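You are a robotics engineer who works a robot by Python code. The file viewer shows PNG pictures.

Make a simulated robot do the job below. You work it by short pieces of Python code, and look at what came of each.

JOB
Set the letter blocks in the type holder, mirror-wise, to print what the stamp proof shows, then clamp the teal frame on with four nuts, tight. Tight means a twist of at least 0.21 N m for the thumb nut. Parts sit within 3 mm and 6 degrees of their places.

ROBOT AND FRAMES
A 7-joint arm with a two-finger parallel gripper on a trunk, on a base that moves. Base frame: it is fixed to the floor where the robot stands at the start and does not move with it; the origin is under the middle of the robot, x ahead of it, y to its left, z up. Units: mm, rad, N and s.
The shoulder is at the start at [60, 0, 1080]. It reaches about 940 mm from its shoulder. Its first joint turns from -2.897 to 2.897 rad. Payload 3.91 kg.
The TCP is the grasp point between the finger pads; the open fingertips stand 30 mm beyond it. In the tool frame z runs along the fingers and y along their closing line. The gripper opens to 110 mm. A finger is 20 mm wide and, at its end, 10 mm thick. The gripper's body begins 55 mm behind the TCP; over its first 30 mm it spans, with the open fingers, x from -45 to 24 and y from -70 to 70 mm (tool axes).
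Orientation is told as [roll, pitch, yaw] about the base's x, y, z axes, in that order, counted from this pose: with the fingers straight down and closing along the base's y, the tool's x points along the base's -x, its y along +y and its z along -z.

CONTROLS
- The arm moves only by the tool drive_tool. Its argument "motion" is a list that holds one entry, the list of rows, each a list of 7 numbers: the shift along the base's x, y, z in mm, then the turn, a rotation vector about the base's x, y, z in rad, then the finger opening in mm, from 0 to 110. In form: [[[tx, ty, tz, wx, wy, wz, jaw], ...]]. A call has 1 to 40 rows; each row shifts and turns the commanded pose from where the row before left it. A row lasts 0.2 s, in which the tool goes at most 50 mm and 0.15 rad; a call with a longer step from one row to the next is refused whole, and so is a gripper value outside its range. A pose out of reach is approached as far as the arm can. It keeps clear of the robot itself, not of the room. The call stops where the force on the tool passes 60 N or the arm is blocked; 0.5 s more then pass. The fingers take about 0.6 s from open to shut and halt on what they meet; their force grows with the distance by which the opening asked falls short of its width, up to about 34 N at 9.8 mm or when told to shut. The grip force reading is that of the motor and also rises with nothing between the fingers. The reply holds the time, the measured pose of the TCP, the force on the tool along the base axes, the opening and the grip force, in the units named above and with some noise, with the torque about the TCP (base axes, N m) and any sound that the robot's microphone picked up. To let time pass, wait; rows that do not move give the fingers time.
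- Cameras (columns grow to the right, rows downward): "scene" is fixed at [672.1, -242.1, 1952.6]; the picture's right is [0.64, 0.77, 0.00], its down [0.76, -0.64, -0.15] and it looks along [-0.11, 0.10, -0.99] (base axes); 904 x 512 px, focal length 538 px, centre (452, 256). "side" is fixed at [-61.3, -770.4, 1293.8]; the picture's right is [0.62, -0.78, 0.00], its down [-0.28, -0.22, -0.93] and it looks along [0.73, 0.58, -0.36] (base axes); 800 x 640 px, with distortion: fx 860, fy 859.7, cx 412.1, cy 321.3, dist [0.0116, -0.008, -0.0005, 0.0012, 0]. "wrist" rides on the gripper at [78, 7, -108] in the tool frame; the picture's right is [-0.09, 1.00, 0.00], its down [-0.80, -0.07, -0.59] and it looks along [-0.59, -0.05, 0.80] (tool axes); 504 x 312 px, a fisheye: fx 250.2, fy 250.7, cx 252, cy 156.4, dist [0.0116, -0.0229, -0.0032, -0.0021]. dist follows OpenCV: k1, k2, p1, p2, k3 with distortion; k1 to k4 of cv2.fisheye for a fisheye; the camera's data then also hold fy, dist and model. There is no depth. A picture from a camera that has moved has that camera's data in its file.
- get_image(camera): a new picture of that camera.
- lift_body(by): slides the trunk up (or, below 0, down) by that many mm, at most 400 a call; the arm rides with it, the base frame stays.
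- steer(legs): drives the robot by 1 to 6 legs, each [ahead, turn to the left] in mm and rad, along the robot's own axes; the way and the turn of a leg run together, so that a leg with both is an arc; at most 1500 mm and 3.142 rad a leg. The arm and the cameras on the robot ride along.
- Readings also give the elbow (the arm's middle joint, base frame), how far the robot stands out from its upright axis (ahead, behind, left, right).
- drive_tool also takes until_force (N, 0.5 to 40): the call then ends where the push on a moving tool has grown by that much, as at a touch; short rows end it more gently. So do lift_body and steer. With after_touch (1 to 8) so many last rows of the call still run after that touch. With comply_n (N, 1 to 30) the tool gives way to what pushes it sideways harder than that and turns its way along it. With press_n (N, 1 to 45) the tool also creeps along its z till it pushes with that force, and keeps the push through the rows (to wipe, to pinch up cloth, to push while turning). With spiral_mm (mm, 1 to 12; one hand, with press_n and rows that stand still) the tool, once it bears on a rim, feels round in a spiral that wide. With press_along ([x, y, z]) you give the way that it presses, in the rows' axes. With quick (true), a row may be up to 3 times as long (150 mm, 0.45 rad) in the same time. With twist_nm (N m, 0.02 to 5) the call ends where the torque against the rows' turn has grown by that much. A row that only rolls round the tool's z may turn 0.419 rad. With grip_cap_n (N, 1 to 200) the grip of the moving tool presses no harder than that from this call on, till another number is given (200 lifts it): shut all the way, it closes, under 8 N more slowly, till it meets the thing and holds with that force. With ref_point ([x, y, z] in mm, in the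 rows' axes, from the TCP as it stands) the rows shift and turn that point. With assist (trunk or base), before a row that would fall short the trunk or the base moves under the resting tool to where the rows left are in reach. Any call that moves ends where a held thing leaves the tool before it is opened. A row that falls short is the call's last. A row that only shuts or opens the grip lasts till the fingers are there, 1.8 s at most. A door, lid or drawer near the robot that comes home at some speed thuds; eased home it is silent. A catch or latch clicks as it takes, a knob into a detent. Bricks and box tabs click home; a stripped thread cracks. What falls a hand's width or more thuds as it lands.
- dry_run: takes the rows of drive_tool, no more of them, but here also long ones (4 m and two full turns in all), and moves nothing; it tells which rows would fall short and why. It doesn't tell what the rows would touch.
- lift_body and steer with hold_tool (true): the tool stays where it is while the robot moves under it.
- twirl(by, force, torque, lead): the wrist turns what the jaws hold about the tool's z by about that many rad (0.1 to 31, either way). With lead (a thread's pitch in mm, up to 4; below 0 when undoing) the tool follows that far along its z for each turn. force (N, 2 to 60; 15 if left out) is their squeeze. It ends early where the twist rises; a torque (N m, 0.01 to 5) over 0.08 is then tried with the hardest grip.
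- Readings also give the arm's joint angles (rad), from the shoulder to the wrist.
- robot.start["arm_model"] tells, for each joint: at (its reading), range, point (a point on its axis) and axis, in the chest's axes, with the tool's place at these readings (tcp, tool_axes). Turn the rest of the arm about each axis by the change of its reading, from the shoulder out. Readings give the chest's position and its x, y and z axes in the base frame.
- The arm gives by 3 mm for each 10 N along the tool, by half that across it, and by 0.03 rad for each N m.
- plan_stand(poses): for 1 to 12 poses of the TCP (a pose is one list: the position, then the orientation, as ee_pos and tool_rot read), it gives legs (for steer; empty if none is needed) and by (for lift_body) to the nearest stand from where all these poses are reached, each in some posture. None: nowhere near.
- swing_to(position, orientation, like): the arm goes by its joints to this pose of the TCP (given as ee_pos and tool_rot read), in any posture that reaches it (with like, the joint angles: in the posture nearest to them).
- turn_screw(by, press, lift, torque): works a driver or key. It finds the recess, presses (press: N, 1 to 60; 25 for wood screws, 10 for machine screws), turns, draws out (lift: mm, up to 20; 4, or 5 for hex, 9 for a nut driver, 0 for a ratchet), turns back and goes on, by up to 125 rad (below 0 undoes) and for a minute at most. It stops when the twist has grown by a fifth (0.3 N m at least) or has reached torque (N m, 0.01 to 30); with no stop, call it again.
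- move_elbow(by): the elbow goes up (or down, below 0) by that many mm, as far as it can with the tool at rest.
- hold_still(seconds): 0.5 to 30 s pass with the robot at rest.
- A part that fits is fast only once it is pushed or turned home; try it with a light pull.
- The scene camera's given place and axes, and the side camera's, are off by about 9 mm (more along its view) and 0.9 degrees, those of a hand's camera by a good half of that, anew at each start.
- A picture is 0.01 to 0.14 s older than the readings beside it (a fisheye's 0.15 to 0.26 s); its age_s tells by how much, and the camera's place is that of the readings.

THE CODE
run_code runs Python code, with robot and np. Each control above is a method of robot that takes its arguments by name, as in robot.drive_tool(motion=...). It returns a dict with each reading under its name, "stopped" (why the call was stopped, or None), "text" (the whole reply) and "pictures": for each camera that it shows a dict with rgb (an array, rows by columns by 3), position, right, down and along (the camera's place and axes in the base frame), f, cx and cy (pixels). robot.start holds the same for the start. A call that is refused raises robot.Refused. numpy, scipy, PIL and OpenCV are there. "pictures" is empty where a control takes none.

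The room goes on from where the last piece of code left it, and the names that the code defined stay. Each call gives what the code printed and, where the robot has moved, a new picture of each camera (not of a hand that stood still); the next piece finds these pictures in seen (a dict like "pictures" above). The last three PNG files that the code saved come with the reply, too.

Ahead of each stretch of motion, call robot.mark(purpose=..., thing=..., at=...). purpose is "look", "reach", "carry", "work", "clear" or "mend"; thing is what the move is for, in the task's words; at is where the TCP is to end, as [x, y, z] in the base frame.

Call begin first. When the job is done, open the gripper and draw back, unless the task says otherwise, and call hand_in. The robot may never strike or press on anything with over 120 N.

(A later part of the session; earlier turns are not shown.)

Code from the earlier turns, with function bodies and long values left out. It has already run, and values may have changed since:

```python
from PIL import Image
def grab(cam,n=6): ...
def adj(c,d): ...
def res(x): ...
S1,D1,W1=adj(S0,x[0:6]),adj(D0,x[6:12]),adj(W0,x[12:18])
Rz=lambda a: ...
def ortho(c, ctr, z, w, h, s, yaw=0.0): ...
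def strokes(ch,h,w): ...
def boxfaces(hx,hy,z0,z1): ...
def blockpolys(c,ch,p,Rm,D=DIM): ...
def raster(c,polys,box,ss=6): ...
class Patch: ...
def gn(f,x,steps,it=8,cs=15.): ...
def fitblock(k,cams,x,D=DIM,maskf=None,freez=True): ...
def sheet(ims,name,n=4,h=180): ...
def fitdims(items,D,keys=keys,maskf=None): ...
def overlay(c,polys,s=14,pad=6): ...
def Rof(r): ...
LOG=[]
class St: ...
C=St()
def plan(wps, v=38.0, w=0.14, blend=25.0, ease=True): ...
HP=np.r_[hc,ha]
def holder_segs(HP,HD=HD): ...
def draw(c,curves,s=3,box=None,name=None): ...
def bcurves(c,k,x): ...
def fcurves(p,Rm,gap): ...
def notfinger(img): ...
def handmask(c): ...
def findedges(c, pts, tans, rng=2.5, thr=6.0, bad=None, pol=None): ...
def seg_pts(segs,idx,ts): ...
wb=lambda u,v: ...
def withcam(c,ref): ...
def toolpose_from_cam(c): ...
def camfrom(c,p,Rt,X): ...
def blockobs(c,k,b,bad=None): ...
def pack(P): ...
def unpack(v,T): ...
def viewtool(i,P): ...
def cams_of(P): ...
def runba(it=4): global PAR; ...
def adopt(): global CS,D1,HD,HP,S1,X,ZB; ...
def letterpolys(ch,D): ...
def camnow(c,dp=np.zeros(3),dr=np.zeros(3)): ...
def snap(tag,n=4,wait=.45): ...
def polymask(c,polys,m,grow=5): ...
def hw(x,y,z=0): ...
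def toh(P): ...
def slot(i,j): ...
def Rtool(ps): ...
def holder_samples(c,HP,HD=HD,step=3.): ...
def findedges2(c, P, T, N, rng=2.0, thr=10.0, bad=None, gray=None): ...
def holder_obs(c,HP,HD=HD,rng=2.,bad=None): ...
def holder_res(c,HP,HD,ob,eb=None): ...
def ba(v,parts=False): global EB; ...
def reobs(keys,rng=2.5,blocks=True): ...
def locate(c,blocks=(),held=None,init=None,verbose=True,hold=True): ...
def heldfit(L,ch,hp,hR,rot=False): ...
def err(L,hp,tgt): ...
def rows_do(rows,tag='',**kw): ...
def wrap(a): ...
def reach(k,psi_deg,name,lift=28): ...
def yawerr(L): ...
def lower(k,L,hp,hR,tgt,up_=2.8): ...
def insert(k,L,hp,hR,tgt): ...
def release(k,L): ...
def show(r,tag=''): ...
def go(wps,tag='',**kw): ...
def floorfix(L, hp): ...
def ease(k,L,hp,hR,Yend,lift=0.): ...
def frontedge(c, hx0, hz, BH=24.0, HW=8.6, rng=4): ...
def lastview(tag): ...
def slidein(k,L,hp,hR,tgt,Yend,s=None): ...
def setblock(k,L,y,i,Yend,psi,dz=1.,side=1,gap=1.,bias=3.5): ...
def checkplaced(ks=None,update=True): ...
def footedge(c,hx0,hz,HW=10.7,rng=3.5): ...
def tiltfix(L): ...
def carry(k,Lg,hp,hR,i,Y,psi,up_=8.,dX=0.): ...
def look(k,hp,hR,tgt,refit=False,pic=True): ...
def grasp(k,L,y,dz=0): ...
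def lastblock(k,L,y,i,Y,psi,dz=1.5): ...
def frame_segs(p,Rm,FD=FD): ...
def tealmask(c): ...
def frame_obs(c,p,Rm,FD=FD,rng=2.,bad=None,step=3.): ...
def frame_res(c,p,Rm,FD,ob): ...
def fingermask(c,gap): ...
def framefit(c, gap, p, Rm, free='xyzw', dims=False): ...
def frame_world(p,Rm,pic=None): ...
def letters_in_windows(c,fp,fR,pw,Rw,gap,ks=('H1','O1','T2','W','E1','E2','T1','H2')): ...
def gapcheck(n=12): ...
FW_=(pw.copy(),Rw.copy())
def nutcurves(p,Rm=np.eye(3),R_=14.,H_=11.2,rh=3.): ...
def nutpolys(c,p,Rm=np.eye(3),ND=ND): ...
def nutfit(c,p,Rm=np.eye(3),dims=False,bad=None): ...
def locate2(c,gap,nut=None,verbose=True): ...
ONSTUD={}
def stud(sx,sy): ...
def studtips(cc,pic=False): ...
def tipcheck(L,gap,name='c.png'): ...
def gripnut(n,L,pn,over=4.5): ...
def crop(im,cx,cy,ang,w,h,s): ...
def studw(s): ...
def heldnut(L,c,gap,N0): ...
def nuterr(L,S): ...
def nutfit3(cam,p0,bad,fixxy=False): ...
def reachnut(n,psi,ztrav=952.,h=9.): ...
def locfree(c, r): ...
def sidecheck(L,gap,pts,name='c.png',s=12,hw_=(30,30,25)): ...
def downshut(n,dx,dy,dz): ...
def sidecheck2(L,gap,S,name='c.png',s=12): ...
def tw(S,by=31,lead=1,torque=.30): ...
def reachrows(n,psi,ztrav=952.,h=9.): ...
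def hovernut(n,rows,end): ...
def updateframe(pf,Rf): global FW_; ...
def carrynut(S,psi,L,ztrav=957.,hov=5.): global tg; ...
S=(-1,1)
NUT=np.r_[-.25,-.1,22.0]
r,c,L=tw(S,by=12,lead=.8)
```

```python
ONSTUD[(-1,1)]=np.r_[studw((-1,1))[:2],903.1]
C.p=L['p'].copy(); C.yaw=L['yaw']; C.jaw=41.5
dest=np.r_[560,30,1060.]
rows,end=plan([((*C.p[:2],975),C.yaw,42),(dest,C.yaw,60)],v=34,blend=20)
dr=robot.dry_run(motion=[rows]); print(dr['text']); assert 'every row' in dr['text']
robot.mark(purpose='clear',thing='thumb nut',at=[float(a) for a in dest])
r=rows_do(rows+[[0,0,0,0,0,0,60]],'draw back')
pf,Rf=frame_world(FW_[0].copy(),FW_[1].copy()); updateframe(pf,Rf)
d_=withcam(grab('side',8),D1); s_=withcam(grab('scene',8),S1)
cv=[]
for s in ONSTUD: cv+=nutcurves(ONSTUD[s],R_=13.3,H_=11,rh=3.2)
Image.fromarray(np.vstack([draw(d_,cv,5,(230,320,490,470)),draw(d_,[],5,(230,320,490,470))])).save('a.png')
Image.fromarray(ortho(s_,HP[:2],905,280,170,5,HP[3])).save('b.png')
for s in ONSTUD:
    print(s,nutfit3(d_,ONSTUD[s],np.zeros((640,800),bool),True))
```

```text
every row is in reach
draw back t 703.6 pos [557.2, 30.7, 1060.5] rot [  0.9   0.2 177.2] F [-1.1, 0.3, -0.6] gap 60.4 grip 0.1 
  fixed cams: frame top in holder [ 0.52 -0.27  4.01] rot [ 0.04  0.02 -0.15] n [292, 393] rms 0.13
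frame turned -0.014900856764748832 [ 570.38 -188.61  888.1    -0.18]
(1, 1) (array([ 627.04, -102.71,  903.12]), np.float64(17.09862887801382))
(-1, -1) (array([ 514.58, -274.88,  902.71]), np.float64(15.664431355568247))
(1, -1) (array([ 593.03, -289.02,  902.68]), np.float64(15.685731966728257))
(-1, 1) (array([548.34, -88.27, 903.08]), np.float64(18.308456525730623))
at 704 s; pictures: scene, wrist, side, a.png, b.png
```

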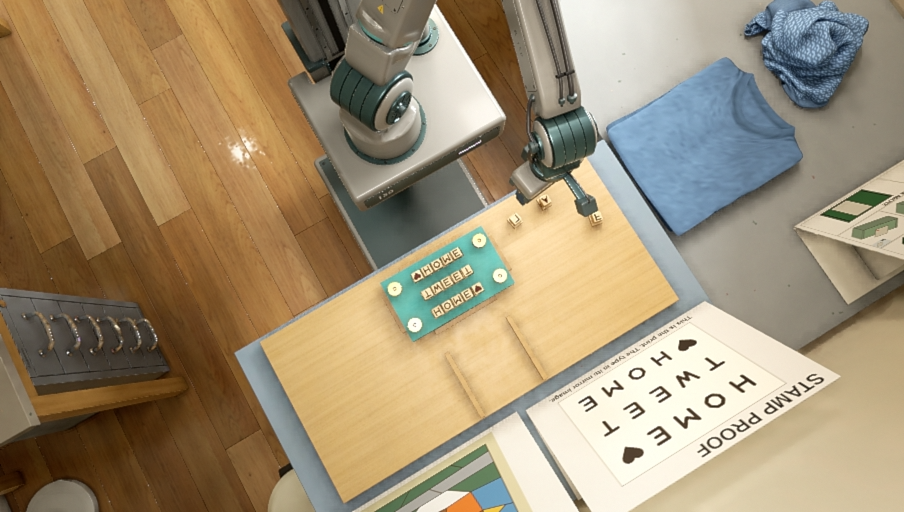

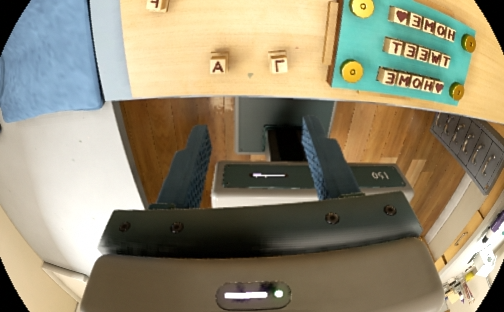

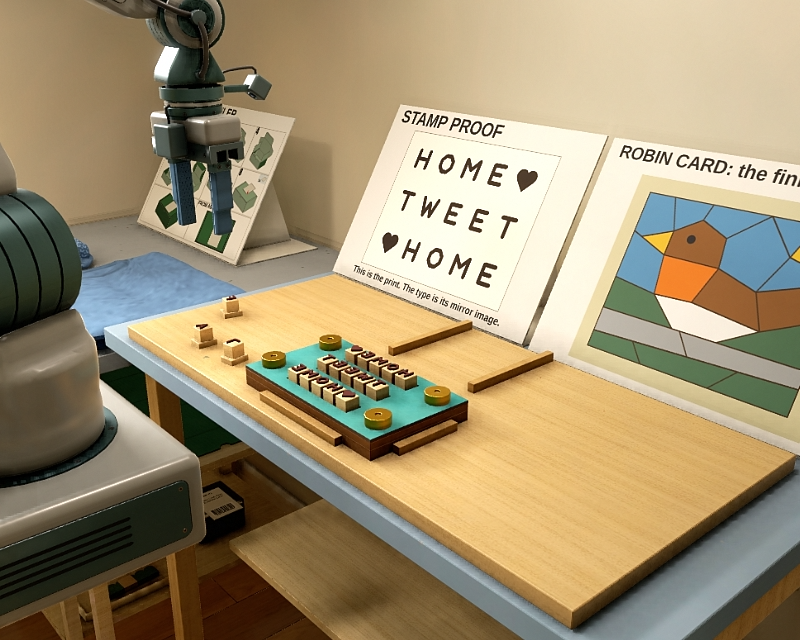

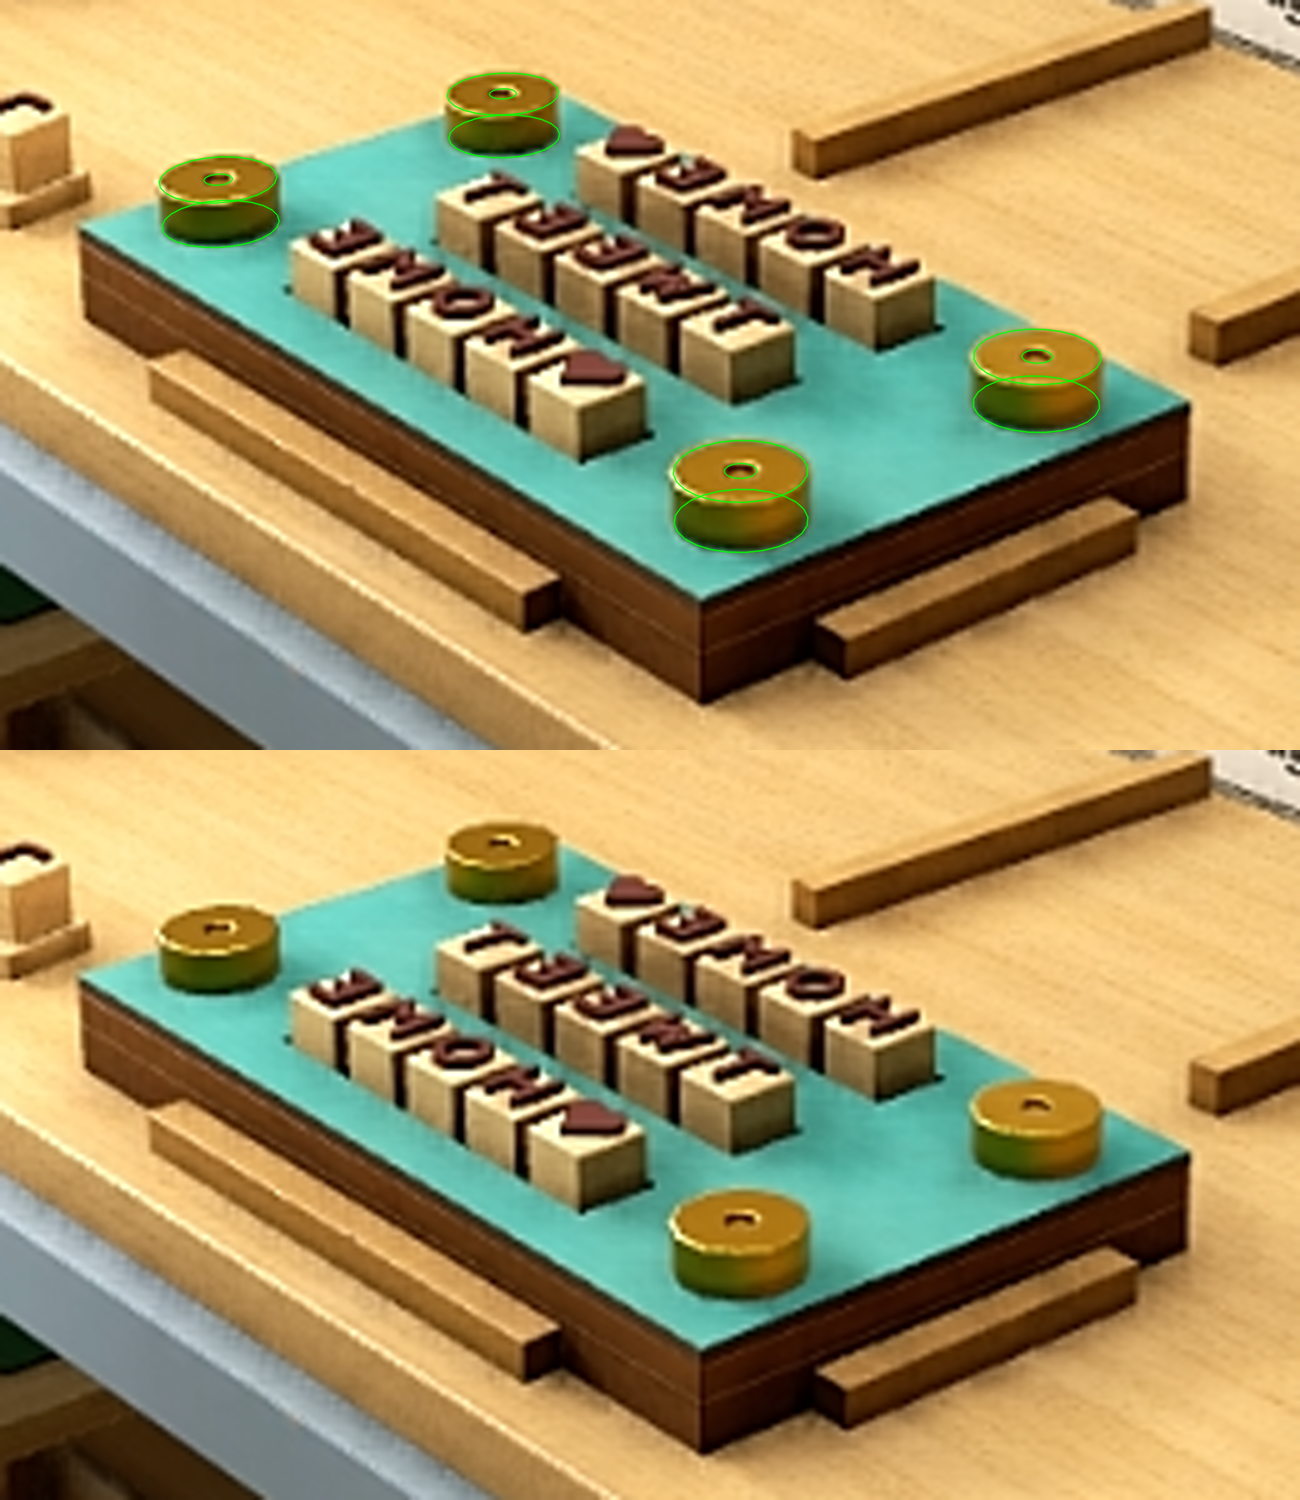

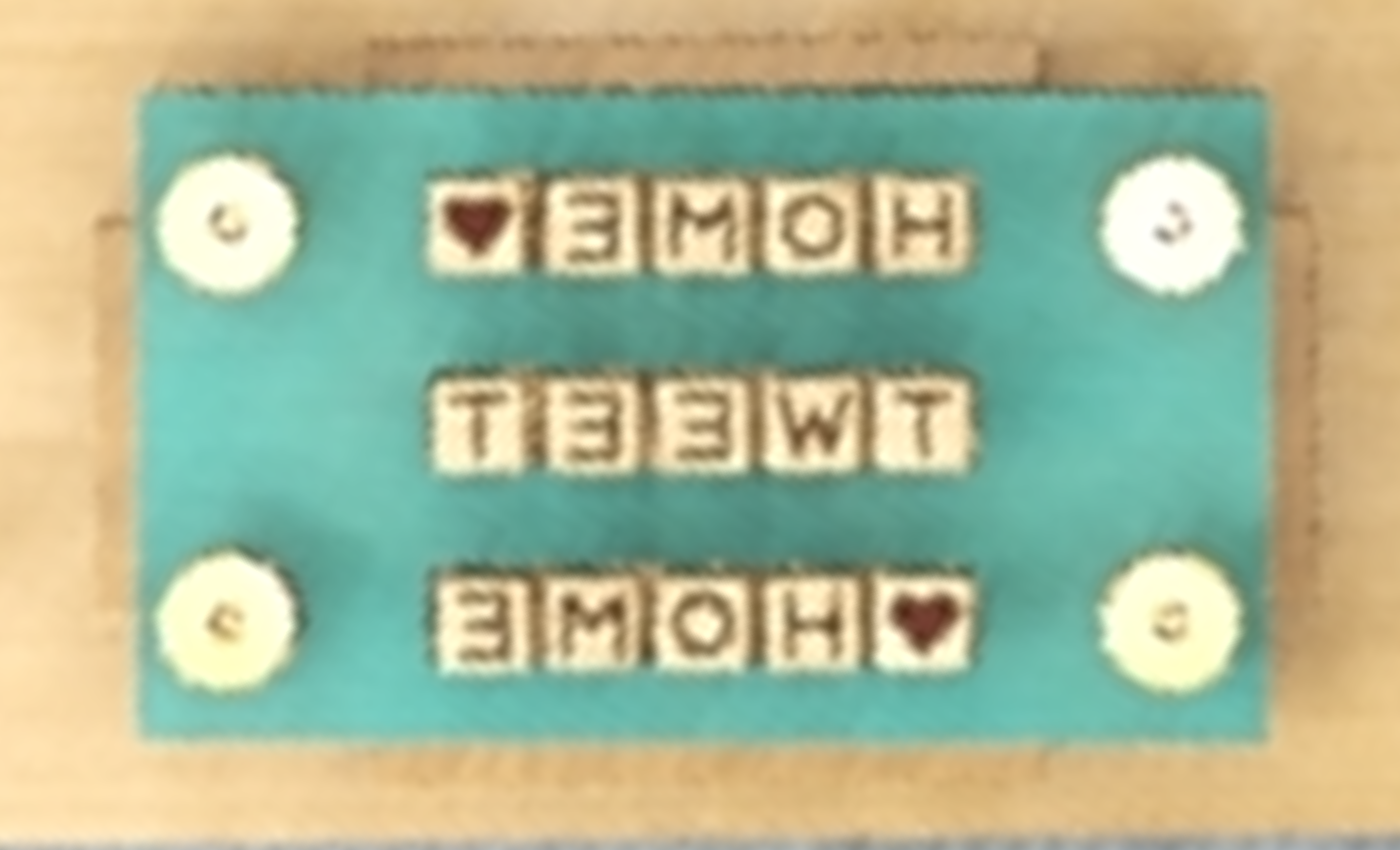

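```python
checkplaced()
print([ (t,[l for l in x['text'].split('\n') if 'sound' in l.lower() or 'heard' in l.lower()]) for t,x in LOG if 'sound' in x['text'].lower() or 'heard' in x['text'].lower()])
```

```text
H1 40.3/-44.1 (was -44.9) e17; O1 40.4/-22.2 (was -22.9) e20; M2 40.0/-0.3 (was -0.9) e17; E4 40.0/21.8 (was 21.6) e15; V1 40.1/44.5 (was 44.8) e16; T2 0.8/-44.3 (was -45.3) e15; W 0.6/-22.5 (was -23.3) e17; E1 0.6/-0.2 (was -1.2) e15; E2 0.4/21.6 (was 20.8) e15; T1 0.2/44.4 (was 43.9) e17; V2 -39.1/-44.7 (was -45.7) e17; H2 -39.4/-22.5 (was -23.5) e18; O2 -39.1/-0.3 (was -1.4) e19; M1 -39.5/21.5 (was 20.6) e18; E3 -39.6/43.5 (was 43.1) e17
[]
at 704 s; pictures: c.png
```

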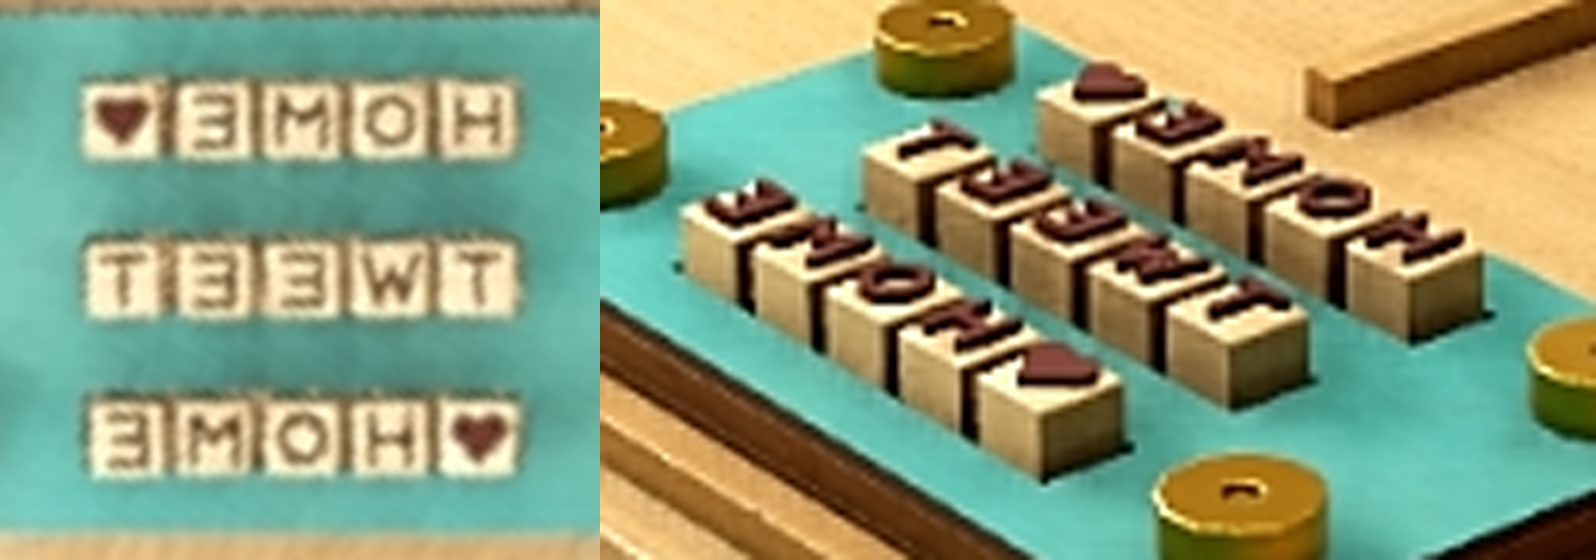

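Request:
hand_in()

```text
Handed in.
```

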